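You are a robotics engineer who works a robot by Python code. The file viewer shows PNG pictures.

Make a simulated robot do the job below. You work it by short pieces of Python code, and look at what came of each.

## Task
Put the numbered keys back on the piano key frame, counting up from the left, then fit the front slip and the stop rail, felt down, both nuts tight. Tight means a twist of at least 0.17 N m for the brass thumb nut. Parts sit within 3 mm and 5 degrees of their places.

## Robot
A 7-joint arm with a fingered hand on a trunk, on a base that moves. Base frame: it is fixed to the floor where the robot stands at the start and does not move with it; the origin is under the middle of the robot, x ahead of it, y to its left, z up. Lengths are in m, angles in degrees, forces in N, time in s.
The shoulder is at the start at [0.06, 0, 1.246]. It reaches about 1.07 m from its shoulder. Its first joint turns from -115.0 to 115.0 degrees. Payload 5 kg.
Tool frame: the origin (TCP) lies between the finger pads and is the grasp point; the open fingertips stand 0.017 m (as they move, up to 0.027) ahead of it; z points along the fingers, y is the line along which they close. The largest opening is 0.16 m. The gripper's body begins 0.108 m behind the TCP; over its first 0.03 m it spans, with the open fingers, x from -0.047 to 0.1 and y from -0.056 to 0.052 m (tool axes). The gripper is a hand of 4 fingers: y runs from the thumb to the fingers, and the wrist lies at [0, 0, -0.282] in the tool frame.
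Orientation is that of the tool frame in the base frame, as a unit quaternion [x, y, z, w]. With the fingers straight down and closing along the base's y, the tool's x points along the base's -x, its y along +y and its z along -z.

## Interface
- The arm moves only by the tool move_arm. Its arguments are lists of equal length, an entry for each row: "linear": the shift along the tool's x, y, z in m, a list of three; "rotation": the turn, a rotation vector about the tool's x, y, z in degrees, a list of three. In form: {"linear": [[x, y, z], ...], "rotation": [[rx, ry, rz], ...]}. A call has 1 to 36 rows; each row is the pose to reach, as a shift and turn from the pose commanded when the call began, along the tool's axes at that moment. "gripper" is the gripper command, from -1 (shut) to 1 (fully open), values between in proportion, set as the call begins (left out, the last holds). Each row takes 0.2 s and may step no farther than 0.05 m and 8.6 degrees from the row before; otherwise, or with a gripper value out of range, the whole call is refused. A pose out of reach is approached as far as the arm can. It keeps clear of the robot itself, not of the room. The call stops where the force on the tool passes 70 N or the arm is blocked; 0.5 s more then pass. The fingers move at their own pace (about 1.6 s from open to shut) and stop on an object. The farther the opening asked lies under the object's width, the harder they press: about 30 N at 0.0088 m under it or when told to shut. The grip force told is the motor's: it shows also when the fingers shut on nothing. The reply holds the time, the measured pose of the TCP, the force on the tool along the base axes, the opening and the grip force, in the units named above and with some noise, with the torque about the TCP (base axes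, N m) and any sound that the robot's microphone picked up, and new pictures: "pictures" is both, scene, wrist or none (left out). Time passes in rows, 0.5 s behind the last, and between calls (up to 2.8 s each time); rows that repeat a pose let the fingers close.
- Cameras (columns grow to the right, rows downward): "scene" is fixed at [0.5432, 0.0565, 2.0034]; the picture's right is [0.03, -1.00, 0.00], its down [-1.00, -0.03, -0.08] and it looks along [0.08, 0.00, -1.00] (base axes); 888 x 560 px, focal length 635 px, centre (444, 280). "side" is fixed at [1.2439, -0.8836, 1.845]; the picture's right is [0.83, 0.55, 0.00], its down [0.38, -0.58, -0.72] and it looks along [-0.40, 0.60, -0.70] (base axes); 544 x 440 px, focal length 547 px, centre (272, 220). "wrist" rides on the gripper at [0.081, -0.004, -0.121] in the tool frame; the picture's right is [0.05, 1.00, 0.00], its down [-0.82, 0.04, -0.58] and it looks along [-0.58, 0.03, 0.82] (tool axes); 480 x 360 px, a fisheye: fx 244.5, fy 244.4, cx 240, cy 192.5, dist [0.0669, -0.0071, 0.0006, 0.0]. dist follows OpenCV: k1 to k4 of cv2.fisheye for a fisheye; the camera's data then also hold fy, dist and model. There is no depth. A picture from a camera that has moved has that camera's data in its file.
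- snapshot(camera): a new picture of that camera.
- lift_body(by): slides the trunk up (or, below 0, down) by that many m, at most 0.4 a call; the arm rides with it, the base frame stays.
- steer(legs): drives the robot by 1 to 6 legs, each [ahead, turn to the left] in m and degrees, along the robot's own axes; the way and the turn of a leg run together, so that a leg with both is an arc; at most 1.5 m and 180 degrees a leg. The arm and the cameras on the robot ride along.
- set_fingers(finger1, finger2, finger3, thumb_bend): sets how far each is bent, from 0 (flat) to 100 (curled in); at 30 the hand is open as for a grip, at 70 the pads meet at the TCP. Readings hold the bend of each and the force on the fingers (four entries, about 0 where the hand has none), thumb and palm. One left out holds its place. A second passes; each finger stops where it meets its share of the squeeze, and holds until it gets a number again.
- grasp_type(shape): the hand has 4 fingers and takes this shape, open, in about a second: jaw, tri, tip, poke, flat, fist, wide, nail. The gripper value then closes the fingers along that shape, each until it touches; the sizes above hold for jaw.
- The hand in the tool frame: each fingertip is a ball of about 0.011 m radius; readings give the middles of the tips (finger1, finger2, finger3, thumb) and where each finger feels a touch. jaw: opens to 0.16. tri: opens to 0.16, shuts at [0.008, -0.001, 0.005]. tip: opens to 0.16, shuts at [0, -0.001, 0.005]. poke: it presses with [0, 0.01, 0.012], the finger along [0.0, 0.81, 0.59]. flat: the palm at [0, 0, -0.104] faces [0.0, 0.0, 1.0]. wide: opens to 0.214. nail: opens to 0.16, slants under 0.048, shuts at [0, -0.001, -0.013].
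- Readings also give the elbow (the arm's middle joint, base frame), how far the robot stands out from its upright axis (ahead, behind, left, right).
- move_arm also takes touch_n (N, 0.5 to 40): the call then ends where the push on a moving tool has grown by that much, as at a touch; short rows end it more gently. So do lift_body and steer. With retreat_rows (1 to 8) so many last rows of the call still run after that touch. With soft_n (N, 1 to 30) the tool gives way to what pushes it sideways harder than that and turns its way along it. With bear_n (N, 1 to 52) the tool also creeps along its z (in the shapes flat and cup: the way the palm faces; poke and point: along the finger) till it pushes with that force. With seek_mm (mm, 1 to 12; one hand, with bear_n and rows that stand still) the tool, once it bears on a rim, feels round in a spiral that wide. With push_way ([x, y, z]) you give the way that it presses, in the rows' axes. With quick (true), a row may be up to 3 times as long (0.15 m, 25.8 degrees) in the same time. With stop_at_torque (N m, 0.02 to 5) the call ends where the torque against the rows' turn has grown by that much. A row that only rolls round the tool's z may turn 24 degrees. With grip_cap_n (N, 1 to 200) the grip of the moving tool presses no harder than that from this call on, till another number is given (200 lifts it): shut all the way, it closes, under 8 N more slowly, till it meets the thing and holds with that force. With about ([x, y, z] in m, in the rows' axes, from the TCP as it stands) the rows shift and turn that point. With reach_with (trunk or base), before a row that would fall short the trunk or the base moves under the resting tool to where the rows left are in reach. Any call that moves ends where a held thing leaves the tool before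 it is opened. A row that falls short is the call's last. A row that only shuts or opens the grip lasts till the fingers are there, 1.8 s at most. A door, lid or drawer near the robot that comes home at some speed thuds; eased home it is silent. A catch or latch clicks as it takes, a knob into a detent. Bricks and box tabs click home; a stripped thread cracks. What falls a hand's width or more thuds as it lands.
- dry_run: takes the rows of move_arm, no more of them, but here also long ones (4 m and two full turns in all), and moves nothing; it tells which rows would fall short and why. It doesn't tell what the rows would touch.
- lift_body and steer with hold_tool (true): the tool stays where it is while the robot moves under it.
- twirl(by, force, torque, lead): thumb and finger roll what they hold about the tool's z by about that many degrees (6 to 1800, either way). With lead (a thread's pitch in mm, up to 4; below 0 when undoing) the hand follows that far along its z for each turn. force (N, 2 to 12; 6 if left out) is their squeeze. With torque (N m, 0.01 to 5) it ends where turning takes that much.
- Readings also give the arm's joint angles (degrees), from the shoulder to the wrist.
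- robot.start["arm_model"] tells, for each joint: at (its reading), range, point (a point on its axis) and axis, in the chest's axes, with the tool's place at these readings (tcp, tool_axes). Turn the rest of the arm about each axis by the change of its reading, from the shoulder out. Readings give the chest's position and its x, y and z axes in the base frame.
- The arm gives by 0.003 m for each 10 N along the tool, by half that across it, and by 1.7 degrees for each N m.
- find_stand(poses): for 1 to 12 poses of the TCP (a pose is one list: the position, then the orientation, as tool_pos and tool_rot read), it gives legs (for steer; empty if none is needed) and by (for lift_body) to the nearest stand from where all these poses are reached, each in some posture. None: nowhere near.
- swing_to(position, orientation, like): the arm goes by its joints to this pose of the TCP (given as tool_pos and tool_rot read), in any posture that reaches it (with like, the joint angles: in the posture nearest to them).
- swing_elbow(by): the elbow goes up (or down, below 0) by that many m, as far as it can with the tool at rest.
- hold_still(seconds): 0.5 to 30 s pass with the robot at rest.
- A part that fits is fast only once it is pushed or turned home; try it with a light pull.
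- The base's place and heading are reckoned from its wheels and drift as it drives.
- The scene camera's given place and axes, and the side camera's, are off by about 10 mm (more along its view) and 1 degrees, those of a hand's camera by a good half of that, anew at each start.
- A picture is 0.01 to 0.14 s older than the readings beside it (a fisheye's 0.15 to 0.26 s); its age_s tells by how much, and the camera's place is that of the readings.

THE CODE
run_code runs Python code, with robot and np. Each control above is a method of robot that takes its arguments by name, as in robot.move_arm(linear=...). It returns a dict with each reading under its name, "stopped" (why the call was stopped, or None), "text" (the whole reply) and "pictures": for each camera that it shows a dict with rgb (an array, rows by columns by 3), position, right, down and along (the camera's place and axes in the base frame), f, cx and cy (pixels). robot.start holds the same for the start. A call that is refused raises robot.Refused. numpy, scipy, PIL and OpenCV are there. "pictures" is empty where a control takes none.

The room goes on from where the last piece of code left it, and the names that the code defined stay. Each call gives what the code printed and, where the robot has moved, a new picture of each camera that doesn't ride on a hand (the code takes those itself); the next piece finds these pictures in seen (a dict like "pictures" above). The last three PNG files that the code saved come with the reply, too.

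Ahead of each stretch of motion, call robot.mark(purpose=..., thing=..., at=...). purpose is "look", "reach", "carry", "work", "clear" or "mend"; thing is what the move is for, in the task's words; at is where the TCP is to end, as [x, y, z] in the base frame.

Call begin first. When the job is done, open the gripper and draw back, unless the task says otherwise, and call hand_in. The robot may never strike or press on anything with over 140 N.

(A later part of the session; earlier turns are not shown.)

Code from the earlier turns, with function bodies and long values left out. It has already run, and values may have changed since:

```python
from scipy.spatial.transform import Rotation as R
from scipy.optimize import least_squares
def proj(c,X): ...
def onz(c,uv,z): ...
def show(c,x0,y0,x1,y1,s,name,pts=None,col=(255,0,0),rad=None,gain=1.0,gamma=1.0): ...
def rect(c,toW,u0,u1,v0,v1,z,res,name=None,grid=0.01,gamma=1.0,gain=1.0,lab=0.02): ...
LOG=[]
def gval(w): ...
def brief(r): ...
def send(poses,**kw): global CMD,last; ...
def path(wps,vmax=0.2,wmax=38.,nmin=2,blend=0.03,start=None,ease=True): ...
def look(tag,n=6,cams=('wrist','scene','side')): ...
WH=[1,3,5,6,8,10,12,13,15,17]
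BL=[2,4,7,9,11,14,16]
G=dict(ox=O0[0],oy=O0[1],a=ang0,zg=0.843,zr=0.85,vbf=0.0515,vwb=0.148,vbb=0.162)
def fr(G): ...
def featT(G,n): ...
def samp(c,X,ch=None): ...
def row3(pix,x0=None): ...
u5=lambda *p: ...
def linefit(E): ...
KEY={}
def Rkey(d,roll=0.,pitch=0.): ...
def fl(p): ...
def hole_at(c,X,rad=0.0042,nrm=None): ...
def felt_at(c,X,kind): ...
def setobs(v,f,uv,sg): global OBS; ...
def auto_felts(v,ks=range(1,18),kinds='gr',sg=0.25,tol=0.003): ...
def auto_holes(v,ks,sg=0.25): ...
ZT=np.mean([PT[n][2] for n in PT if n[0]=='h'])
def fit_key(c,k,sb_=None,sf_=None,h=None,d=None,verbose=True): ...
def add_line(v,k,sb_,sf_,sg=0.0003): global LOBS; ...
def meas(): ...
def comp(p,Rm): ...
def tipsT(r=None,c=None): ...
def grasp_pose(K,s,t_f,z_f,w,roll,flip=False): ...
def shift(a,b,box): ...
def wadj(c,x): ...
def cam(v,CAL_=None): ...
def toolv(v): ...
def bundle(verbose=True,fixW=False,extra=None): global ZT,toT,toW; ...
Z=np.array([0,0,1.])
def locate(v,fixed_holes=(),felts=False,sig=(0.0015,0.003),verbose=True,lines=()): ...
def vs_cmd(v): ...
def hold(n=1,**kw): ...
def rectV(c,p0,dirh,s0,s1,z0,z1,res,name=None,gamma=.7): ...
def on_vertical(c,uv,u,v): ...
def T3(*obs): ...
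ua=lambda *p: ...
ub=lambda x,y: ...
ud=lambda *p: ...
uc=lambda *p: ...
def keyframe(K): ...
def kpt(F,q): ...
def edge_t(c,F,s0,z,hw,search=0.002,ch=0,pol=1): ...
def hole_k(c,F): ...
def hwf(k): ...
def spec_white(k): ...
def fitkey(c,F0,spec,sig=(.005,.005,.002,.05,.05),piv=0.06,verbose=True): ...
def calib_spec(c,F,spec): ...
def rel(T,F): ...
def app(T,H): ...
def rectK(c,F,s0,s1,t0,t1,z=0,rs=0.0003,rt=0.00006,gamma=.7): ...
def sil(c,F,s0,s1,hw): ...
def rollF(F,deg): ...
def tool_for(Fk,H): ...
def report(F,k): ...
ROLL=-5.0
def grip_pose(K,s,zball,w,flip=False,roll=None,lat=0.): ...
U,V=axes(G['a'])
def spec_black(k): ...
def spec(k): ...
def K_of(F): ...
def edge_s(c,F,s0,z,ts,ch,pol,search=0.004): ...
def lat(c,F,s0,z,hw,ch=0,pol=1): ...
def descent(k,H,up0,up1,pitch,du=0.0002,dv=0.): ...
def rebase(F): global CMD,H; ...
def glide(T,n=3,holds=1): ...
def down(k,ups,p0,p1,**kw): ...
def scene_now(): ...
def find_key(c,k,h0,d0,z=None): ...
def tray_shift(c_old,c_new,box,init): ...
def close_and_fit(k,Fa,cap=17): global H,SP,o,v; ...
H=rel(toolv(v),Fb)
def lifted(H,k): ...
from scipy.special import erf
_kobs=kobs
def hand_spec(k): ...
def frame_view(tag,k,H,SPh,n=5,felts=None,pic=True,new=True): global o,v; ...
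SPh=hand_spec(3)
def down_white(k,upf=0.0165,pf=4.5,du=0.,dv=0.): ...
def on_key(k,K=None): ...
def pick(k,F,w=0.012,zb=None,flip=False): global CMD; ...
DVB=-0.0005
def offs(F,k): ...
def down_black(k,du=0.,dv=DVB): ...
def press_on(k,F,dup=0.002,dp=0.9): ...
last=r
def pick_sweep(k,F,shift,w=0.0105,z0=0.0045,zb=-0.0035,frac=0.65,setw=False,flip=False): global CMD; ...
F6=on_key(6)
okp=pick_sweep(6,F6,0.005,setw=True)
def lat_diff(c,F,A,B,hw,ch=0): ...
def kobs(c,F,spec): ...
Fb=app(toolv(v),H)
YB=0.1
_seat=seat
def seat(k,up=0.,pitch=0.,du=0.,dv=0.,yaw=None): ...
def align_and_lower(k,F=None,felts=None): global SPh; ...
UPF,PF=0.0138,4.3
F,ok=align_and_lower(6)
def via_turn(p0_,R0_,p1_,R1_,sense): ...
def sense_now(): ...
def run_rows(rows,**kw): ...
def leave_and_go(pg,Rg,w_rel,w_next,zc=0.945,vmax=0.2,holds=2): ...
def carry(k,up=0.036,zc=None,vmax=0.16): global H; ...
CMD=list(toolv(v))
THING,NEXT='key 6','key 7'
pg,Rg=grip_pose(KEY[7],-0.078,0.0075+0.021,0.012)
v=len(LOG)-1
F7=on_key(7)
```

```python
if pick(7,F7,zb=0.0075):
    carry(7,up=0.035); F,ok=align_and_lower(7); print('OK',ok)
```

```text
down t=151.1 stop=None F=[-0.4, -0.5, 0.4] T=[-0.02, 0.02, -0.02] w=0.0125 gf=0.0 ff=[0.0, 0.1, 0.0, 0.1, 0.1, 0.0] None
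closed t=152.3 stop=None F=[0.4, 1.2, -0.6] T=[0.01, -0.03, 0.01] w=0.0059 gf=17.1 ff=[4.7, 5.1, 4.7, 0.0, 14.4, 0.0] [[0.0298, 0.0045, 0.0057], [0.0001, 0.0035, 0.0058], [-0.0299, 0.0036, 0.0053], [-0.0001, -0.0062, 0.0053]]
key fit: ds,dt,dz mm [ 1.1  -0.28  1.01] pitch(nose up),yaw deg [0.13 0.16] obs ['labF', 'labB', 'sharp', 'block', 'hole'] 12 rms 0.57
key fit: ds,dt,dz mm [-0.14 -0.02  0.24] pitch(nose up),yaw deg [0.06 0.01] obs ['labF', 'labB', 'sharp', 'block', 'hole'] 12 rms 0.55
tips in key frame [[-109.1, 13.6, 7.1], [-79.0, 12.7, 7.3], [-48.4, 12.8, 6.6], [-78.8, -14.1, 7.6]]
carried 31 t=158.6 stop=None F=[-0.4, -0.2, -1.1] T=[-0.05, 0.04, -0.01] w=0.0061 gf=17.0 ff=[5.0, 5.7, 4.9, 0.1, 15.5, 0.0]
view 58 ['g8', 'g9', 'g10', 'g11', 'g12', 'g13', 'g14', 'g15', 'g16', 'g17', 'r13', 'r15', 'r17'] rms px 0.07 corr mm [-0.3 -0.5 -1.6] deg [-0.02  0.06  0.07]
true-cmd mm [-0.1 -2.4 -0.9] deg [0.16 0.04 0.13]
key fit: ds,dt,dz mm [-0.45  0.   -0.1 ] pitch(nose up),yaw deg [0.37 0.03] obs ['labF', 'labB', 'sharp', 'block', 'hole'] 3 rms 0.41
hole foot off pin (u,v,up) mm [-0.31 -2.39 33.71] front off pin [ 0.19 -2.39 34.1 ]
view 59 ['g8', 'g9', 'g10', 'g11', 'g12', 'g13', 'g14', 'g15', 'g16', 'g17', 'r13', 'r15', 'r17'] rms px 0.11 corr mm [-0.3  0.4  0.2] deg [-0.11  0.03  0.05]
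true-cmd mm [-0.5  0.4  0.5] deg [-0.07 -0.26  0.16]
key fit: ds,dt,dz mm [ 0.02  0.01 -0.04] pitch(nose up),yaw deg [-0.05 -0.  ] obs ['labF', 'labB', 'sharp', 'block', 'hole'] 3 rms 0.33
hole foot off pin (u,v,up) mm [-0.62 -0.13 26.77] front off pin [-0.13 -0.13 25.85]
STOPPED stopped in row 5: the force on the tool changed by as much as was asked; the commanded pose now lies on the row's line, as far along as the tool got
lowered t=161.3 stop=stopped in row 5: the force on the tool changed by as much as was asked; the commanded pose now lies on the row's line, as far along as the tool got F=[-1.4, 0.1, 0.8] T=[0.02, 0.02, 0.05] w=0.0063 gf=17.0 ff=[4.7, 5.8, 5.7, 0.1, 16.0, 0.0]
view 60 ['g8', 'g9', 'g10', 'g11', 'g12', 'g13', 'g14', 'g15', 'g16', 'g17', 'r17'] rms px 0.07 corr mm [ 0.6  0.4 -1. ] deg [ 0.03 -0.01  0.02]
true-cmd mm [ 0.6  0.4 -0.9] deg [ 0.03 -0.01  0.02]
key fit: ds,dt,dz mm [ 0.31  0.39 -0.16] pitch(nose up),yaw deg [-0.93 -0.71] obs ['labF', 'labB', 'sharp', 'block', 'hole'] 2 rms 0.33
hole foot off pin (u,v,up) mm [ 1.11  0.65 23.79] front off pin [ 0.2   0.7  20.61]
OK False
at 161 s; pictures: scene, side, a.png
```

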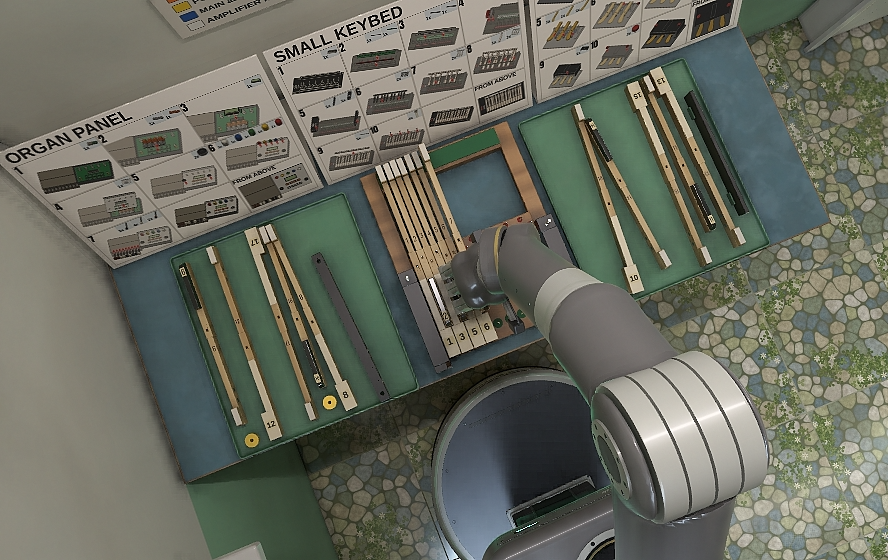

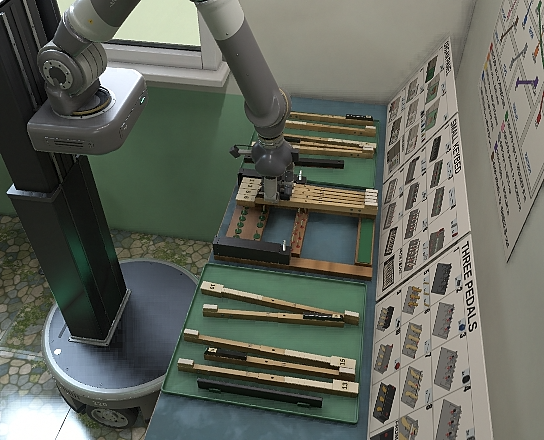

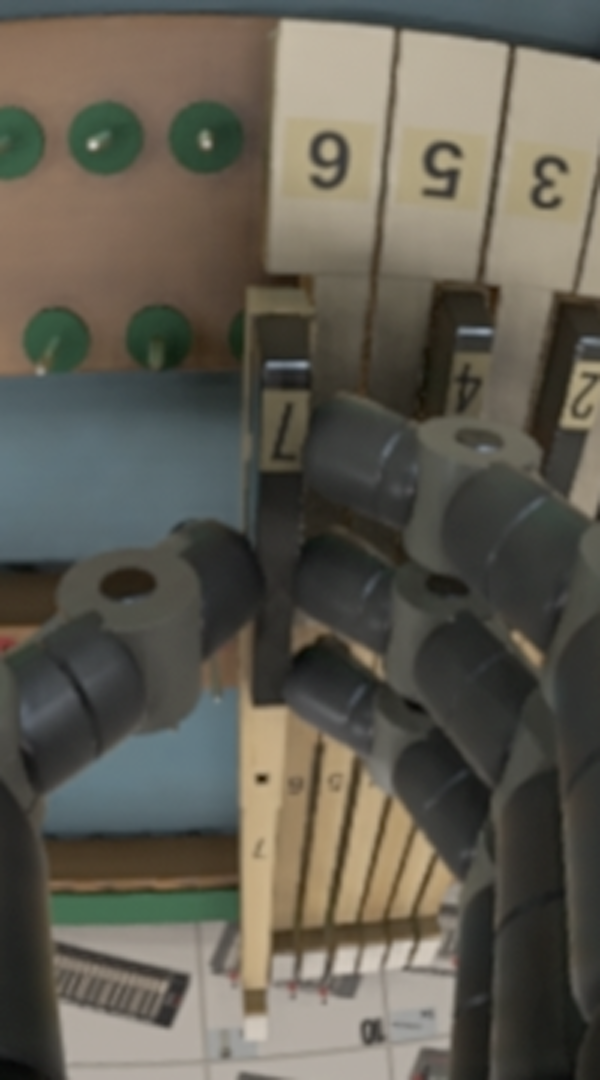

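```python
import inspect
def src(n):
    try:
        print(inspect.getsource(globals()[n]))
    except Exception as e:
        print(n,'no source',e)
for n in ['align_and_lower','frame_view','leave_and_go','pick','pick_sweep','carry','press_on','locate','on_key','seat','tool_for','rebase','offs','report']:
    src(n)
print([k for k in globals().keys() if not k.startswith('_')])
```

```text
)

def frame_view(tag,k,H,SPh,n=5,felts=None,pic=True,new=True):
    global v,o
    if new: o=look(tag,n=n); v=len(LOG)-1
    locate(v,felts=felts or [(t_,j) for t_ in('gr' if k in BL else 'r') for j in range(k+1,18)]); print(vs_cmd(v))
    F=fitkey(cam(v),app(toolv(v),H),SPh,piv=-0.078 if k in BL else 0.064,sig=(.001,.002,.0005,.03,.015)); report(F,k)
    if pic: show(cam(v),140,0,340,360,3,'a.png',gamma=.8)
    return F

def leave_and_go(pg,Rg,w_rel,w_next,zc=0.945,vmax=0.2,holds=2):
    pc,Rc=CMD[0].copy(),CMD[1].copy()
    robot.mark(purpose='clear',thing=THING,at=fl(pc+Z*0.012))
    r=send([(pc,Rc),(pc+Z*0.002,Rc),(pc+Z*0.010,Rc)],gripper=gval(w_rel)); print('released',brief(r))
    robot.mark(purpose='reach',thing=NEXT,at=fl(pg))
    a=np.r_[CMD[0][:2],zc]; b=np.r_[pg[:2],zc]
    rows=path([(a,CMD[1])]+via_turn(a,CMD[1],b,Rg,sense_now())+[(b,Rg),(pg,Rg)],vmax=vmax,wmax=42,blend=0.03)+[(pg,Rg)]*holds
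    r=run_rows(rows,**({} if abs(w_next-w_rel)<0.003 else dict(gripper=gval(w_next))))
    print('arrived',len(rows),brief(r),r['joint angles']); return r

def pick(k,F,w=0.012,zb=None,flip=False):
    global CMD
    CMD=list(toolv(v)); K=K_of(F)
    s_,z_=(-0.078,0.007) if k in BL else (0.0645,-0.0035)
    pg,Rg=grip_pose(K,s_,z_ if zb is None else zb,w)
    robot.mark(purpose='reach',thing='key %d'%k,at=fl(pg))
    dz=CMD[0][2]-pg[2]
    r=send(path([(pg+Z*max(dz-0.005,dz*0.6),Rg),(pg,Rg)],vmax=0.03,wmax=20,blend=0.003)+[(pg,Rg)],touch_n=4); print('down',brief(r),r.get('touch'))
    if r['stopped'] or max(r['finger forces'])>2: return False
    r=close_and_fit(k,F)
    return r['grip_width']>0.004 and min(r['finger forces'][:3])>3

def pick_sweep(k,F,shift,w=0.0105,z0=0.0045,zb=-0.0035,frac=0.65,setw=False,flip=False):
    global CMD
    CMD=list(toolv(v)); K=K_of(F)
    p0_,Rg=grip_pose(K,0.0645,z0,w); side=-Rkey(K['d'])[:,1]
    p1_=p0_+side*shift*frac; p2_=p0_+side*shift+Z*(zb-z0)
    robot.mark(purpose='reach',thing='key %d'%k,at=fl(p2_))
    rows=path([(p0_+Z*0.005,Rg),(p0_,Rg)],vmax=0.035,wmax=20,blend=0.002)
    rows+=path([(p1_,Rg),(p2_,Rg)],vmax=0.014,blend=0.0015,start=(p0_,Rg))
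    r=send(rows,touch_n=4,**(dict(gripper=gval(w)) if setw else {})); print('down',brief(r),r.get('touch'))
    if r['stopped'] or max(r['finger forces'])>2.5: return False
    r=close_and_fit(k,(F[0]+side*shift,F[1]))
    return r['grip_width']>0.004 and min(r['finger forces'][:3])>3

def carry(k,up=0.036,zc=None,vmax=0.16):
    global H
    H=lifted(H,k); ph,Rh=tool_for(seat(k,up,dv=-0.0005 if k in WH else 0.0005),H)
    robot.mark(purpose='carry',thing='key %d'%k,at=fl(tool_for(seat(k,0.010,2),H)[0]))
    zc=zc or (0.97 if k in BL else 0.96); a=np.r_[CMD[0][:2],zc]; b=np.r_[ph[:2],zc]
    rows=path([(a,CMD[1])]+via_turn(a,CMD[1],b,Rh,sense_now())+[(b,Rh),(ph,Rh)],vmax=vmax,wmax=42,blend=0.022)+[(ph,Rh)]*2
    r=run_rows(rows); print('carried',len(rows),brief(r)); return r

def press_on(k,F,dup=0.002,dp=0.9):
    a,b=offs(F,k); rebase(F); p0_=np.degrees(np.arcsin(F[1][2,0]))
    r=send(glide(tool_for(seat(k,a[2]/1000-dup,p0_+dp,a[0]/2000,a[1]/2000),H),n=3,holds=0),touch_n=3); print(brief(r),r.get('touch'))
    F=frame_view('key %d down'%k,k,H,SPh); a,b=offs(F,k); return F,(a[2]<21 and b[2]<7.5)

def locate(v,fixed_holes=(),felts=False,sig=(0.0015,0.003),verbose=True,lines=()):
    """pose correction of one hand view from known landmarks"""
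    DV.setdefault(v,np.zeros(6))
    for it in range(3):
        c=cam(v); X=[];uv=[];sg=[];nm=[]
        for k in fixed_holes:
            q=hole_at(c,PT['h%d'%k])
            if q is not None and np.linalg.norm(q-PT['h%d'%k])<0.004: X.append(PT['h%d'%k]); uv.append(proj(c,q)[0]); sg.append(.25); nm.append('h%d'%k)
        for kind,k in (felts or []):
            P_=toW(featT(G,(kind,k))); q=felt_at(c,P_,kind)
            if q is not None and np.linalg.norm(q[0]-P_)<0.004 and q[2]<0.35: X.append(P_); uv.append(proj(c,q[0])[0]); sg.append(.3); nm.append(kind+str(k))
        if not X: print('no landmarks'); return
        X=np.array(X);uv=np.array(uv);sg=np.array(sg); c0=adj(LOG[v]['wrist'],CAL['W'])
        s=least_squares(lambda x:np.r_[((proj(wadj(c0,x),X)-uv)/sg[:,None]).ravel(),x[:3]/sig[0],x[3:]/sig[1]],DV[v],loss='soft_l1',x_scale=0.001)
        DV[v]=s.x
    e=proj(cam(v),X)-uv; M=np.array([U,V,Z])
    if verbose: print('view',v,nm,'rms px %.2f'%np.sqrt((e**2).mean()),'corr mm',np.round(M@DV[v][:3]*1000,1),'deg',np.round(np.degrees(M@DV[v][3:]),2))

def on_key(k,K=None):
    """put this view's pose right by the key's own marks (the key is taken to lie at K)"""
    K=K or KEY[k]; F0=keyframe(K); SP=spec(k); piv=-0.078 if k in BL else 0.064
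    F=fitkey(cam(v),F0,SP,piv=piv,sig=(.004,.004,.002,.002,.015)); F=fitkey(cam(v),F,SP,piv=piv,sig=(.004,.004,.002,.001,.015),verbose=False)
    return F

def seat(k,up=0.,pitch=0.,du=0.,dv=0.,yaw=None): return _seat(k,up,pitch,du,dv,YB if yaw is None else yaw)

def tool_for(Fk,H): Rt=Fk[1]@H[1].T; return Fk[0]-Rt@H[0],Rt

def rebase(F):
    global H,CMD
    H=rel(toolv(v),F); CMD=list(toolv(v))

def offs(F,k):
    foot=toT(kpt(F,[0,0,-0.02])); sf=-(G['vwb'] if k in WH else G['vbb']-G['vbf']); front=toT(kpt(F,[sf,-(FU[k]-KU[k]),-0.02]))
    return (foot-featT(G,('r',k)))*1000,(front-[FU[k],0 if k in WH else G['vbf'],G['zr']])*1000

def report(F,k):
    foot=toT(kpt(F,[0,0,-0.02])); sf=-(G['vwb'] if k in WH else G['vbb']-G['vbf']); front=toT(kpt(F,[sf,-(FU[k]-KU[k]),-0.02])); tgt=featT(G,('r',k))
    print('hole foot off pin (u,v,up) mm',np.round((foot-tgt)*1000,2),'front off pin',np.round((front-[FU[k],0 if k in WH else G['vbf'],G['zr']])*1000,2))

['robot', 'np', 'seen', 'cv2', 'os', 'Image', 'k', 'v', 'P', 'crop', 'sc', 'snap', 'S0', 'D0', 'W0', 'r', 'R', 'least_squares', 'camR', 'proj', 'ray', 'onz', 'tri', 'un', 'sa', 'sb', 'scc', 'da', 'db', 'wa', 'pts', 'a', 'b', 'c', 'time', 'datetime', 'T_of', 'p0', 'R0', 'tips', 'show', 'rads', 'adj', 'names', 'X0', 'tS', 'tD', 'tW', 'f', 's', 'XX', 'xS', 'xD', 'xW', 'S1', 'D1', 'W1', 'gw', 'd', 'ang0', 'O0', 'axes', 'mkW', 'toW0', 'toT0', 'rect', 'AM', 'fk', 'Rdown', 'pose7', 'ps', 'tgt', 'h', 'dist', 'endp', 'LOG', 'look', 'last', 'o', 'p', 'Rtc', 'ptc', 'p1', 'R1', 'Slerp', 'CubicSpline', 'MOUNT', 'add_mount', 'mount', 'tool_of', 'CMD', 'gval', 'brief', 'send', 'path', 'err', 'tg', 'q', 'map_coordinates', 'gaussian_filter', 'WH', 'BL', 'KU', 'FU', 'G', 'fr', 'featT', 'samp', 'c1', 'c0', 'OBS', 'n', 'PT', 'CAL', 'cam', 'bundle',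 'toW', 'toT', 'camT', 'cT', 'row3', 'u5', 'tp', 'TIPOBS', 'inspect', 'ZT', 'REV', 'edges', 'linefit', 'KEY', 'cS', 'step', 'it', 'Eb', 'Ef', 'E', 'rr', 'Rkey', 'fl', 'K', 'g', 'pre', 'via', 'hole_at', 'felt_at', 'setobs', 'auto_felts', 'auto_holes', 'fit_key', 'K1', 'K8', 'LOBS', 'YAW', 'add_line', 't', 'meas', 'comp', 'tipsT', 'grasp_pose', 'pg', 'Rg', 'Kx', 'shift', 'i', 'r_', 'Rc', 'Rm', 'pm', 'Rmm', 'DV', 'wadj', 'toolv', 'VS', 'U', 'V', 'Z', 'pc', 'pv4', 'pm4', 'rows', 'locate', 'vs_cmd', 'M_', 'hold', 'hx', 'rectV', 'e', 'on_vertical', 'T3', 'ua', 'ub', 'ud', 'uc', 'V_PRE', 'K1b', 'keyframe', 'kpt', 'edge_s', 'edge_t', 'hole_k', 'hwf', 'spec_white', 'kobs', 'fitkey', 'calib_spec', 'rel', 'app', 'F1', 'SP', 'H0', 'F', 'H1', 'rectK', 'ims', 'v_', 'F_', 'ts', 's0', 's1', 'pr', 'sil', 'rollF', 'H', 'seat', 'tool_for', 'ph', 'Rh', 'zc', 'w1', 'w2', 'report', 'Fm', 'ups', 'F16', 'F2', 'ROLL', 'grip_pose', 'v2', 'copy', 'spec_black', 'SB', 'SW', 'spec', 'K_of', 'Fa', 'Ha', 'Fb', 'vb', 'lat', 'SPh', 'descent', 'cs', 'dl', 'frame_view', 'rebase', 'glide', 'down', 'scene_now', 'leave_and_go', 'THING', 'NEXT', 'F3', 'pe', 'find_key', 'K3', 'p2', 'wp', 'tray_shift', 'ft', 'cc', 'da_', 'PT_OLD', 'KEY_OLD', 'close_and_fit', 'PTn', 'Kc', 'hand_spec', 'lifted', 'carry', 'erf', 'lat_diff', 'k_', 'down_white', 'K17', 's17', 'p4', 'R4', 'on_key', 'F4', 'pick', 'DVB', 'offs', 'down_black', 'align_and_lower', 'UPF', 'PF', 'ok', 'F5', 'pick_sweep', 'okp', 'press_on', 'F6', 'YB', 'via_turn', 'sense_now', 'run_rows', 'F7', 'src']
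at 161 s; pictures: none, as the robot has not moved
```

```python
print(v,len(LOG)-1)
CMD=list(toolv(v))
robot.mark(purpose='mend',thing='key 7',at=fl(tool_for(seat(7,0.010,2),H)[0]))
pc,Rc=CMD[0].copy(),CMD[1].copy()
r=send([(pc+Z*a,Rc) for a in (0.0015,0.0034,0.0042,0.0042,0.0042)]); print(brief(r))
SPh=hand_spec(7)
F=frame_view('key 7 lifted',7,H,SPh)
```

```text
60 60
t=162.3 stop=None F=[-0.4, 0.4, 0.0] T=[-0.01, 0.07, -0.01] w=0.0063 gf=17.0 ff=[5.0, 5.6, 5.3, 0.0, 15.9, 0.0]
view 61 ['g8', 'g9', 'g10', 'g11', 'g12', 'g13', 'g14', 'g15', 'g16', 'g17', 'r13', 'r17'] rms px 0.08 corr mm [-0.1  0.1 -0.5] deg [0.02 0.04 0.06]
true-cmd mm [ 0.1  0.1 -0.9] deg [-0.09  0.07 -0.02]
key fit: ds,dt,dz mm [ 0.21  0.37 -0.21] pitch(nose up),yaw deg [-0.44 -0.65] obs ['labF', 'labB', 'sharp', 'block', 'hole'] 2 rms 0.34
hole foot off pin (u,v,up) mm [ 1.17  0.46 26.24] front off pin [ 0.32  0.48 24.16]
at 162 s; pictures: scene, side, a.png
```

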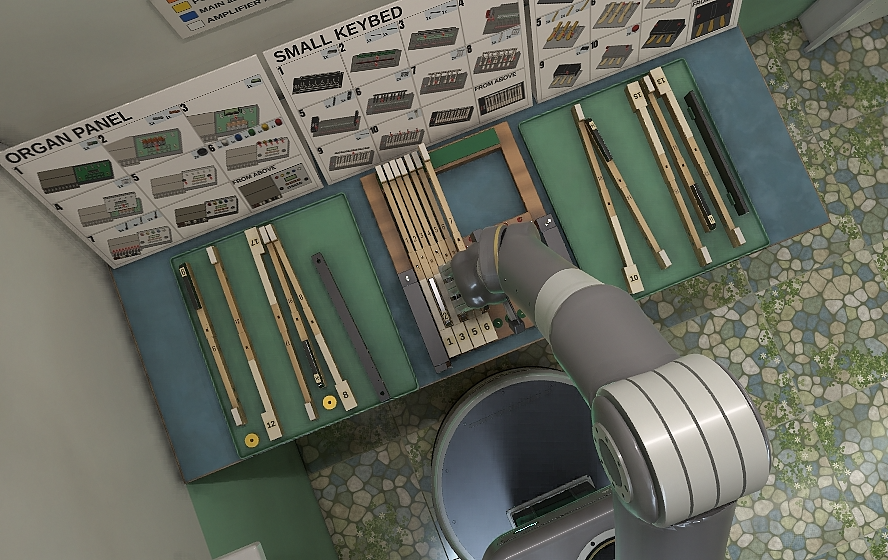

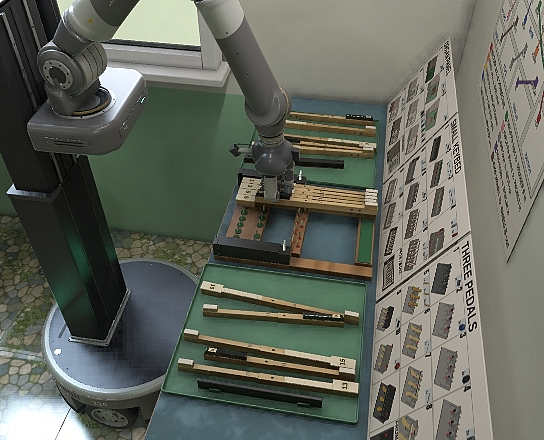

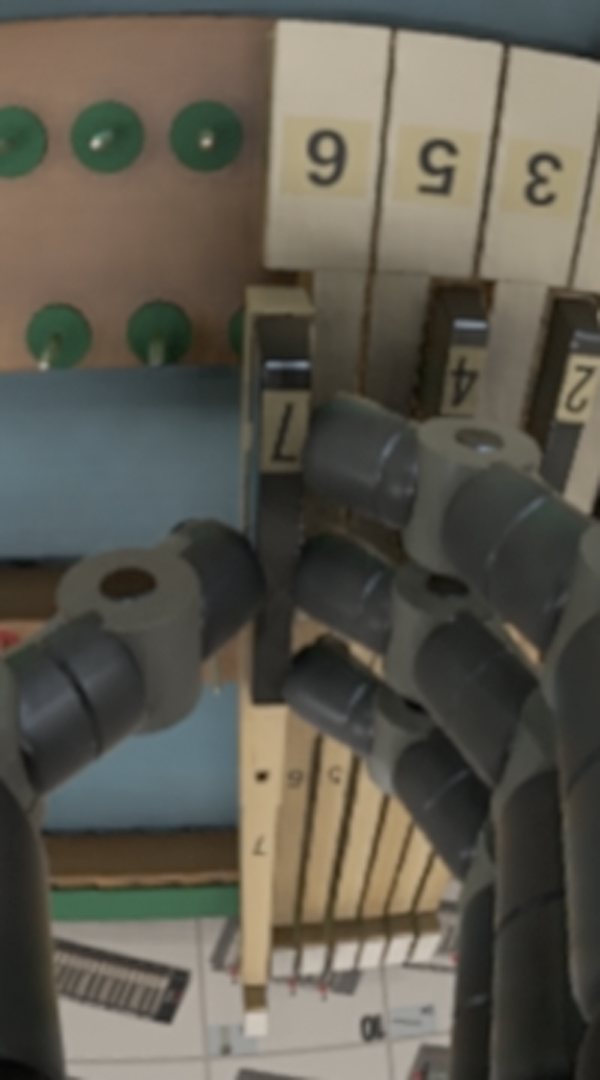

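```python
DVB=-0.0006
F,ok=align_and_lower(7,F); print(ok)
```

```text
view 62 ['g8', 'g9', 'g10', 'g11', 'g12', 'g13', 'g14', 'g15', 'g16', 'g17', 'r13', 'r17'] rms px 0.12 corr mm [-1.4 -0.1 -1.3] deg [ 0.11  0.12 -0.31]
true-cmd mm [ 0.2 -0.1 -0.1] deg [ 0.49  0.2  -0.51]
key fit: ds,dt,dz mm [ 0.1   0.03 -0.14] pitch(nose up),yaw deg [-0.04 -0.02] obs ['labF', 'labB', 'sharp', 'block', 'hole'] 2 rms 0.30
hole foot off pin (u,v,up) mm [ 0.78 -0.28 26.77] front off pin [-0.04 -0.26 24.79]
view 63 ['g8', 'g9', 'g10', 'g11', 'g12', 'g13', 'g14', 'g15', 'g16', 'g17', 'r13', 'r17'] rms px 0.16 corr mm [-0.5  1.1 -2.3] deg [ 0.11  0.06 -0.28]
true-cmd mm [-0.4  0.1 -0.1] deg [-0.45 -0.03  0.01]
key fit: ds,dt,dz mm [ 0.03 -0.04 -0.09] pitch(nose up),yaw deg [0.01 0.02] obs ['labF', 'labB', 'sharp', 'block', 'hole'] 2 rms 0.35
hole foot off pin (u,v,up) mm [-0.34 -0.71 25.1 ] front off pin [-0.09 -0.71 25.03]
lowered t=166.1 stop=None F=[-0.1, -1.3, -0.8] T=[-0.04, 0.13, -0.02] w=0.0063 gf=17.1 ff=[4.7, 5.7, 4.5, 0.1, 15.0, 0.1]
view 64 ['g8', 'g9', 'g10', 'g11', 'g12', 'g13', 'g14', 'g15', 'g16', 'g17', 'r17'] rms px 0.10 corr mm [ 0.3 -0.  -1. ] deg [0.01 0.   0.03]
true-cmd mm [ 0.1 -0.1  1.5] deg [-0.06  0.    0.29]
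key fit: ds,dt,dz mm [ 0.06 -0.18 -0.06] pitch(nose up),yaw deg [-0.28 -0.03] obs ['labF', 'labB', 'sharp', 'block', 'hole'] 3 rms 0.38
hole foot off pin (u,v,up) mm [-0.13 -0.53 10.34] front off pin [ 0.56 -0.46  6.48]
True
at 166 s; pictures: scene, side, a.png
```

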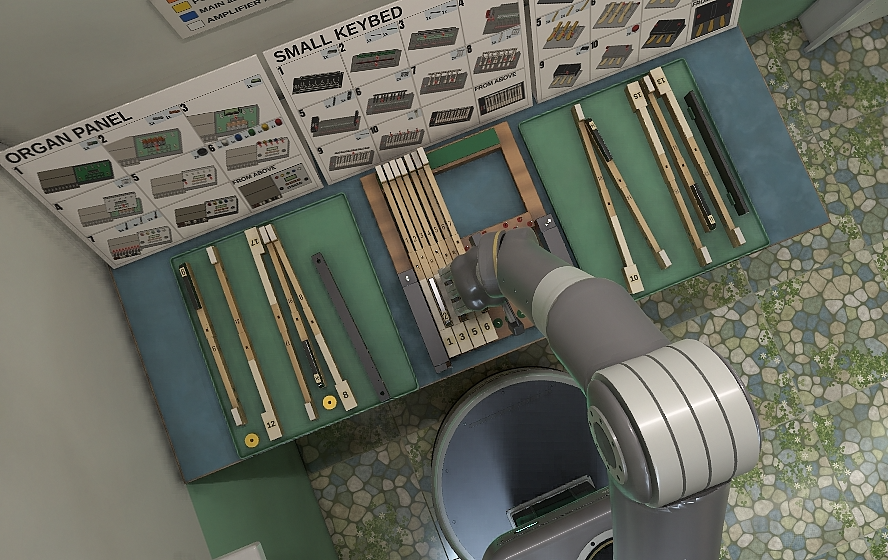

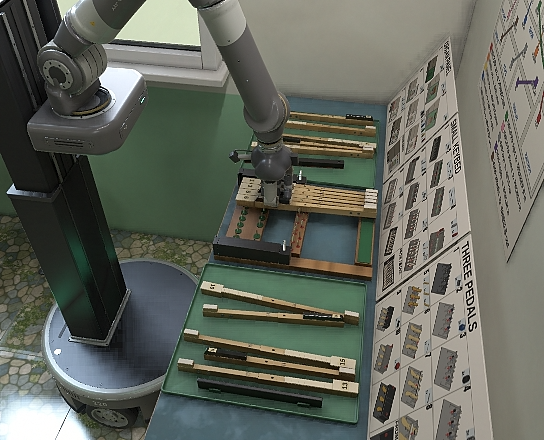

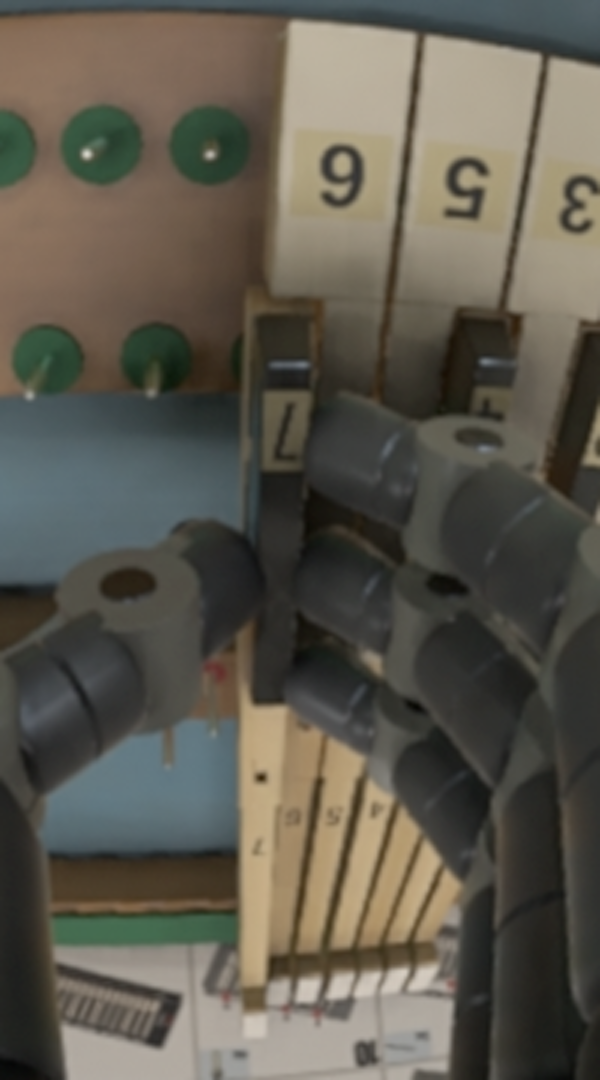

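```python
cS=scene_now()
im=rect(cS,toW,-0.56,-0.17,-0.07,0.35,ZT,0.0004,'a.png',gamma=.85)
K8=find_key(cS,8,(-0.326,0.128),(-0.05,1)); K16=find_key(cS,16,(-0.3506,0.1424),KEY[16]['d'])
print(KEY[8],KEY[16],KEY[17],KEY[12],KEY[9])
```

```text
key fit: ds,dt,dz mm [-0.13  0.56 -0.03] pitch(nose up),yaw deg [0.   0.51] obs ['cover', 'step', 'block', 'hole'] 13 rms 0.74
8 [-325.7  127.8  845.3] yaw 3.37
key fit: ds,dt,dz mm [-0.26  0.13 -0.03] pitch(nose up),yaw deg [0.   0.14] obs ['labF', 'labB', 'sharp', 'block', 'hole'] 13 rms 1.26
16 [-349.7  142.7  845.3] yaw -0.22
{'h': array([-0.3074,  0.1287,  0.8452]), 'd': array([0.0149, 0.9999])} {'h': array([-0.3506,  0.1424,  0.8452]), 'd': array([0.0064, 1.    ])} {'h': array([-0.3927,  0.1591,  0.8453]), 'd': array([-0.0029, -1.    ])} {'h': array([-0.4526,  0.1291,  0.8452]), 'd': array([0.0071, 1.    ])} {'h': array([-0.5089,  0.1847,  0.8453]), 'd': array([ 0.011 , -0.9999])}
at 166 s; pictures: a.png
```

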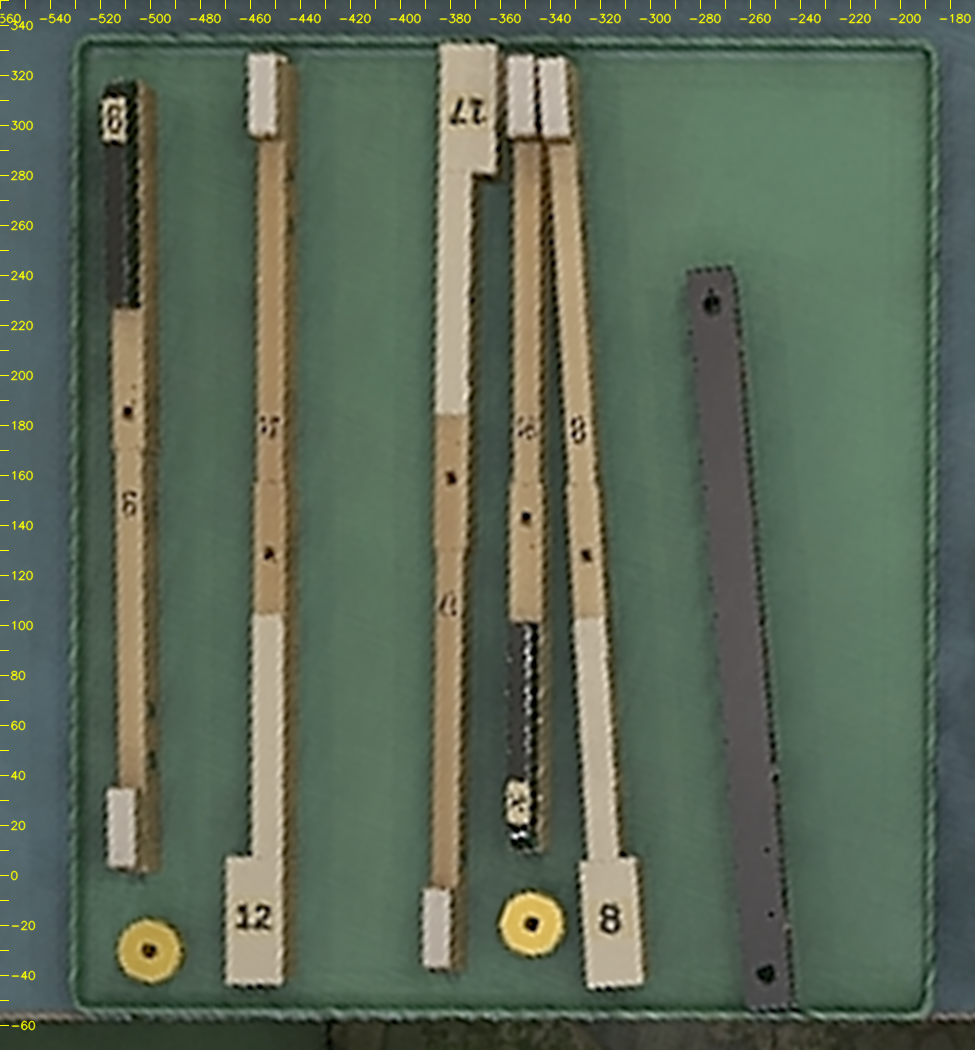

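```python
KEY[8]=K8; KEY[16]=K16
def turned(K,s,dyaw):
    a=np.radians(dyaw); d=np.array([[np.cos(a),-np.sin(a)],[np.sin(a),np.cos(a)]])@K['d']
    return dict(h=K['h']+np.r_[(K['d']-d)*s,0],d=d)
Km=turned(K8,0.0645,-1.8); print(Km)
CMD=list(toolv(v)); THING,NEXT='key 7','key 8'
pg,Rg=grasp_pose(Km,0.0645,0.0101,0.022,0.010,ROLL)
r=leave_and_go(pg,Rg,0.010,0.010)
o=look('over key 8',n=5); v=len(LOG)-1; Fk=on_key(8)
F16=fitkey(cam(v),(keyframe(K16)[0]+Fk[0]-keyframe(K8)[0],keyframe(K16)[1]),spec(16),piv=0.06,sig=(.003,.003,.0005,.001,.01))
print('16 in 8 frame',np.round((kpt(F16,[[0.02,0,0],[0.05,0,0],[0.08,0,0]])-Fk[0])@Fk[1]*1000,1))
print('tips in key frame',np.round((np.array(r['fingertips'])-np.array(r['tool_pos']))@R.from_quat(r['tool_rot']).as_matrix()@toolv(v)[1].T@Fk[1]*1000+(toolv(v)[0]-Fk[0])@Fk[1]*1000,1))
show(cam(v),140,0,340,360,3,'a.png',gamma=.8)
```

```text
{'h': array([-0.3277,  0.1277,  0.8453]), 'd': array([-0.0274,  0.9996])}
released t=167.1 stop=None F=[-1.5, -0.1, 0.5] T=[0.02, 0.02, -0.01] w=0.0095 gf=0.1 ff=[0.0, 0.1, 0.1, 0.0, 0.0, 0.0]
arrived 15 t=170.2 stop=None F=[0.8, 0.3, -0.2] T=[0.01, -0.01, -0.02] w=0.0101 gf=0.2 ff=[0.1, 0.0, 0.1, 0.1, 0.0, 0.0] [-25.2, 57.8, -0.1, 80.4, -5.5, 46.3, -82.0]
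key fit: ds,dt,dz mm [-0.77  0.52  0.75] pitch(nose up),yaw deg [ 0.02 -0.21] obs ['cover', 'step', 'block', 'hole'] 11 rms 0.46
key fit: ds,dt,dz mm [ 0.61  0.21 -1.55] pitch(nose up),yaw deg [-0.  -0.1] obs ['sharp', 'block', 'hole'] 4 rms 1.14
16 in 8 frame [[36.8 22.3 -1.5]
 [66.7 20.5 -1.5]
 [96.7 18.6 -1.5]]
tips in key frame [[-612.4   -6.4 -840.6]
 [-639.7    5.8 -839.7]
 [-666.6   20.4 -840.9]
 [-653.   -22.3 -843.5]]
at 170 s; pictures: scene, side, a.png
```

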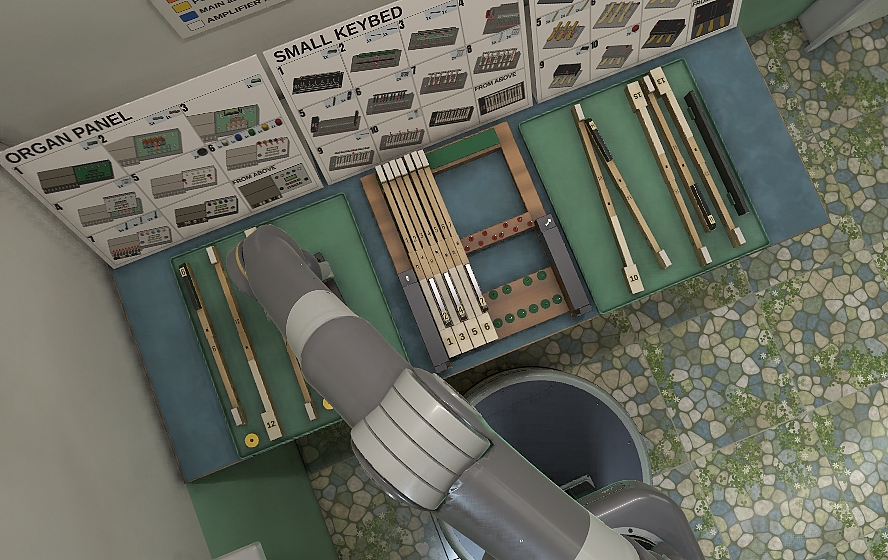

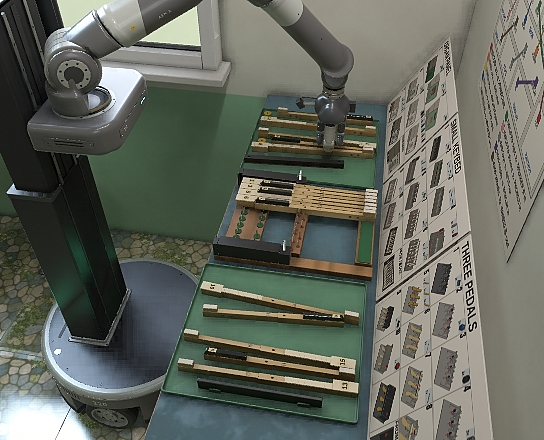

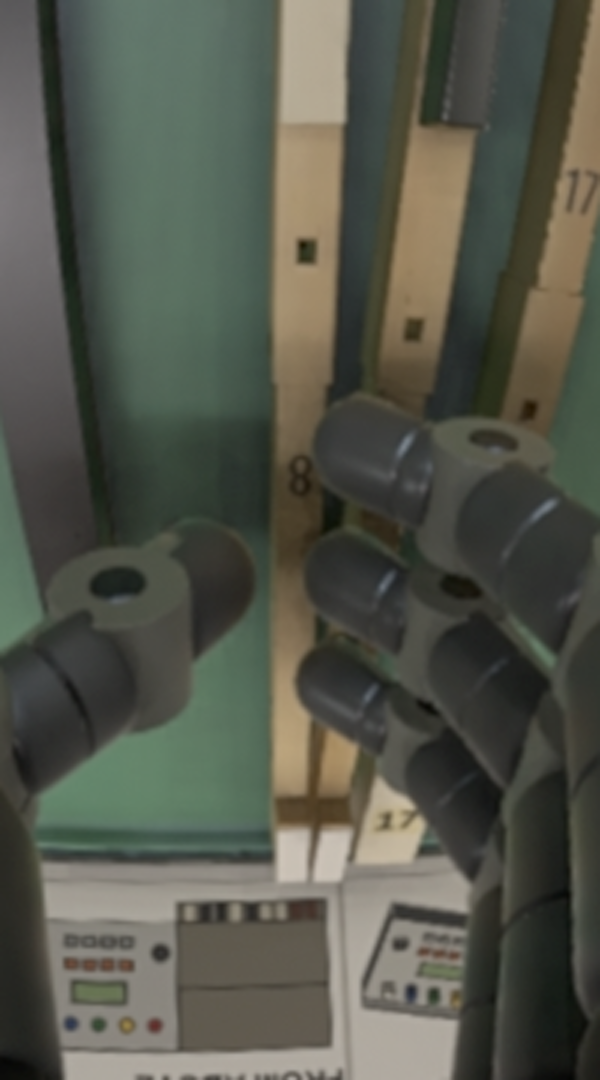

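```python
def tipsK(F,r=None):
    r=r or last; p_,R_=toolv(v); return np.round((np.array(r['fingertips'])@R_.T+p_-F[0])@F[1]*1000,1).tolist()
print(tipsK(Fk))
CMD=list(toolv(v)); Km=turned(K_of(Fk),0.0645,-1.8)
p0_,Rg=grasp_pose(Km,0.0645,0.0101,0.0080,0.010,ROLL); side=-Rkey(Km['d'])[:,1]
robot.mark(purpose='reach',thing='key 8',at=fl(p0_))
r=send(path([(p0_+Z*0.005,Rg),(p0_,Rg)],vmax=0.025,wmax=20,blend=0.002),touch_n=2.5); print(brief(r),r.get('touch'))
if not r['stopped'] and max(r['finger forces'])<2.5:
    robot.mark(purpose='work',thing='key 8',at=fl(p0_+side*0.018))
    r=send(path([(p0_+side*0.018-Z*0.0006,Rg)],vmax=0.018),touch_n=4); print(brief(r),r.get('touch'))
o=look('pushed key 8',n=5); v=len(LOG)-1
Kp=dict(h=Km['h']+np.array([0.017,0,0]),d=Km['d'])
Fk=on_key(8,Kp); print(K_of(Fk)); print(tipsK(Fk))
show(cam(v),140,0,340,360,3,'a.png',gamma=.8)
```

```text
[[33.8, 10.5, 18.7], [63.7, 8.5, 17.8], [94.3, 8.6, 19.2], [62.2, -22.8, 19.1]]
t=171.6 stop=None F=[-0.5, 0.2, -0.5] T=[0.01, -0.01, -0.01] w=0.0101 gf=0.0 ff=[0.0, 0.1, 0.1, 0.1, 0.1, 0.0] None
t=173.6 stop=None F=[-1.3, 1.1, 1.3] T=[0.03, 0.05, -0.01] w=0.0104 gf=0.1 ff=[1.1, 1.1, 0.0, 0.0, 0.0, 0.0] [[0.0321, 0.0139, 0.0168], [-0.0003, 0.0115, 0.0153], None, None]
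key fit: ds,dt,dz mm [ 0.41  2.65 -0.83] pitch(nose up),yaw deg [ 0.04 -2.51] obs ['cover', 'step', 'block', 'hole'] 13 rms 1.08
{'h': array([-0.3168,  0.1272,  0.8453]), 'd': array([0.0199, 0.9998])}
[[35.1, 6.5, 8.2], [65.1, 6.5, 7.1], [95.6, 8.6, 8.3], [65.7, -24.9, 8.2]]
at 174 s; pictures: scene, side, a.png
```

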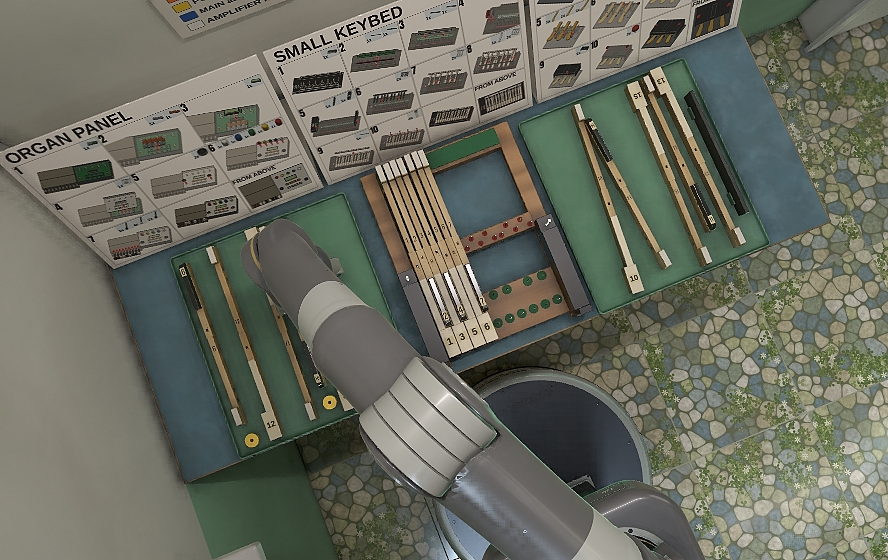

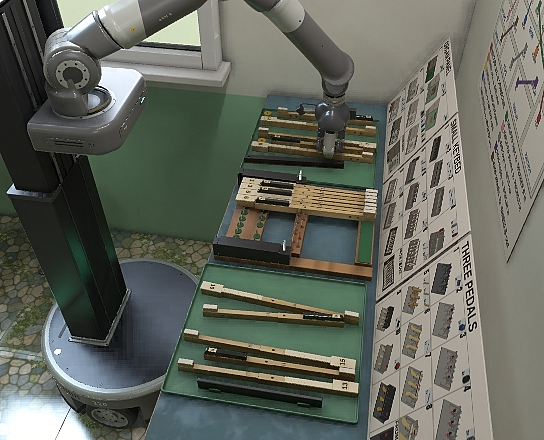

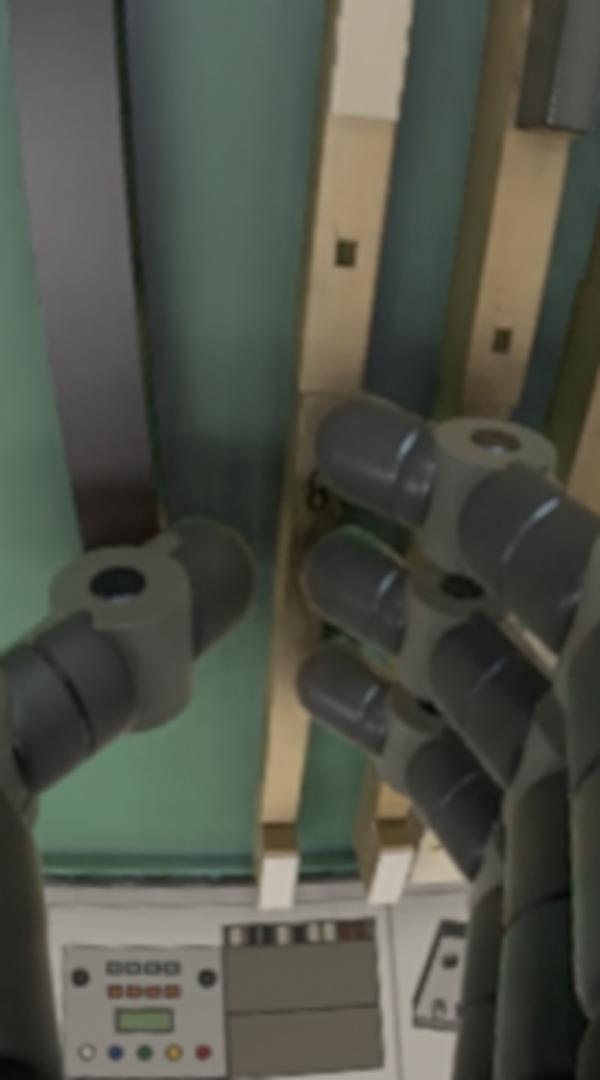

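```python
def pick_round(k,F,shift=0.002,w=0.010,zb=-0.0035):
    """from a push at the key's edge: round the edge, down to its sides, close"""
    global CMD
    CMD=list(toolv(v)); K=K_of(F); side=-Rkey(K['d'])[:,1]
    p0_,Rg=grip_pose(K,0.0645,0.,w)
    wps=[(p0_+side*0.002+Z*0.007,Rg),(p0_+side*shift*0.3+Z*0.003,Rg),(p0_+side*shift+Z*zb,Rg)]
    robot.mark(purpose='reach',thing='key %d'%k,at=fl(wps[-1][0]))
    r=send(path(wps,vmax=0.018,wmax=20,blend=0.002),touch_n=4); print('down',brief(r),r.get('touch'))
    if r['stopped'] or max(r['finger forces'])>2.5: return False
    r=close_and_fit(k,(F[0]+side*shift,F[1]))
    return r['grip_width']>0.004 and min(r['finger forces'][:3])>3
okp=pick_round(8,Fk,0.0025); print(okp)
```

```text
down t=175.4 stop=None F=[0.4, -0.8, 1.2] T=[0.02, 0.02, -0.01] w=0.0094 gf=0.0 ff=[0.5, 0.3, 0.1, 0.0, 0.3, 0.1] [[0.0299, 0.0245, 0.0047], [0.0003, 0.0334, 0.0047], None, None]
closed t=176.3 stop=None F=[-0.2, 0.3, -0.6] T=[0.05, -0.02, -0.03] w=0.0050 gf=17.1 ff=[5.6, 5.1, 5.6, 0.1, 16.3, 0.0] [[0.0299, 0.0053, 0.0061], [-0.0001, 0.0053, 0.005], [-0.0301, 0.0046, 0.0053], [0.0004, -0.0049, 0.0048]]
key fit: ds,dt,dz mm [-0.24 -0.64 -0.44] pitch(nose up),yaw deg [ 0.07 -0.67] obs ['cover', 'step', 'block', 'hole'] 13 rms 0.46
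key fit: ds,dt,dz mm [-0.01 -0.    0.03] pitch(nose up),yaw deg [0.03 0.  ] obs ['cover', 'step', 'block', 'hole'] 13 rms 0.45
tips in key frame [[34.7, 13.6, -4.8], [63.5, 13.7, -4.4], [94.4, 13.5, -4.0], [64.3, -15.1, -4.1]]
True
at 176 s; pictures: scene, side, a.png
```

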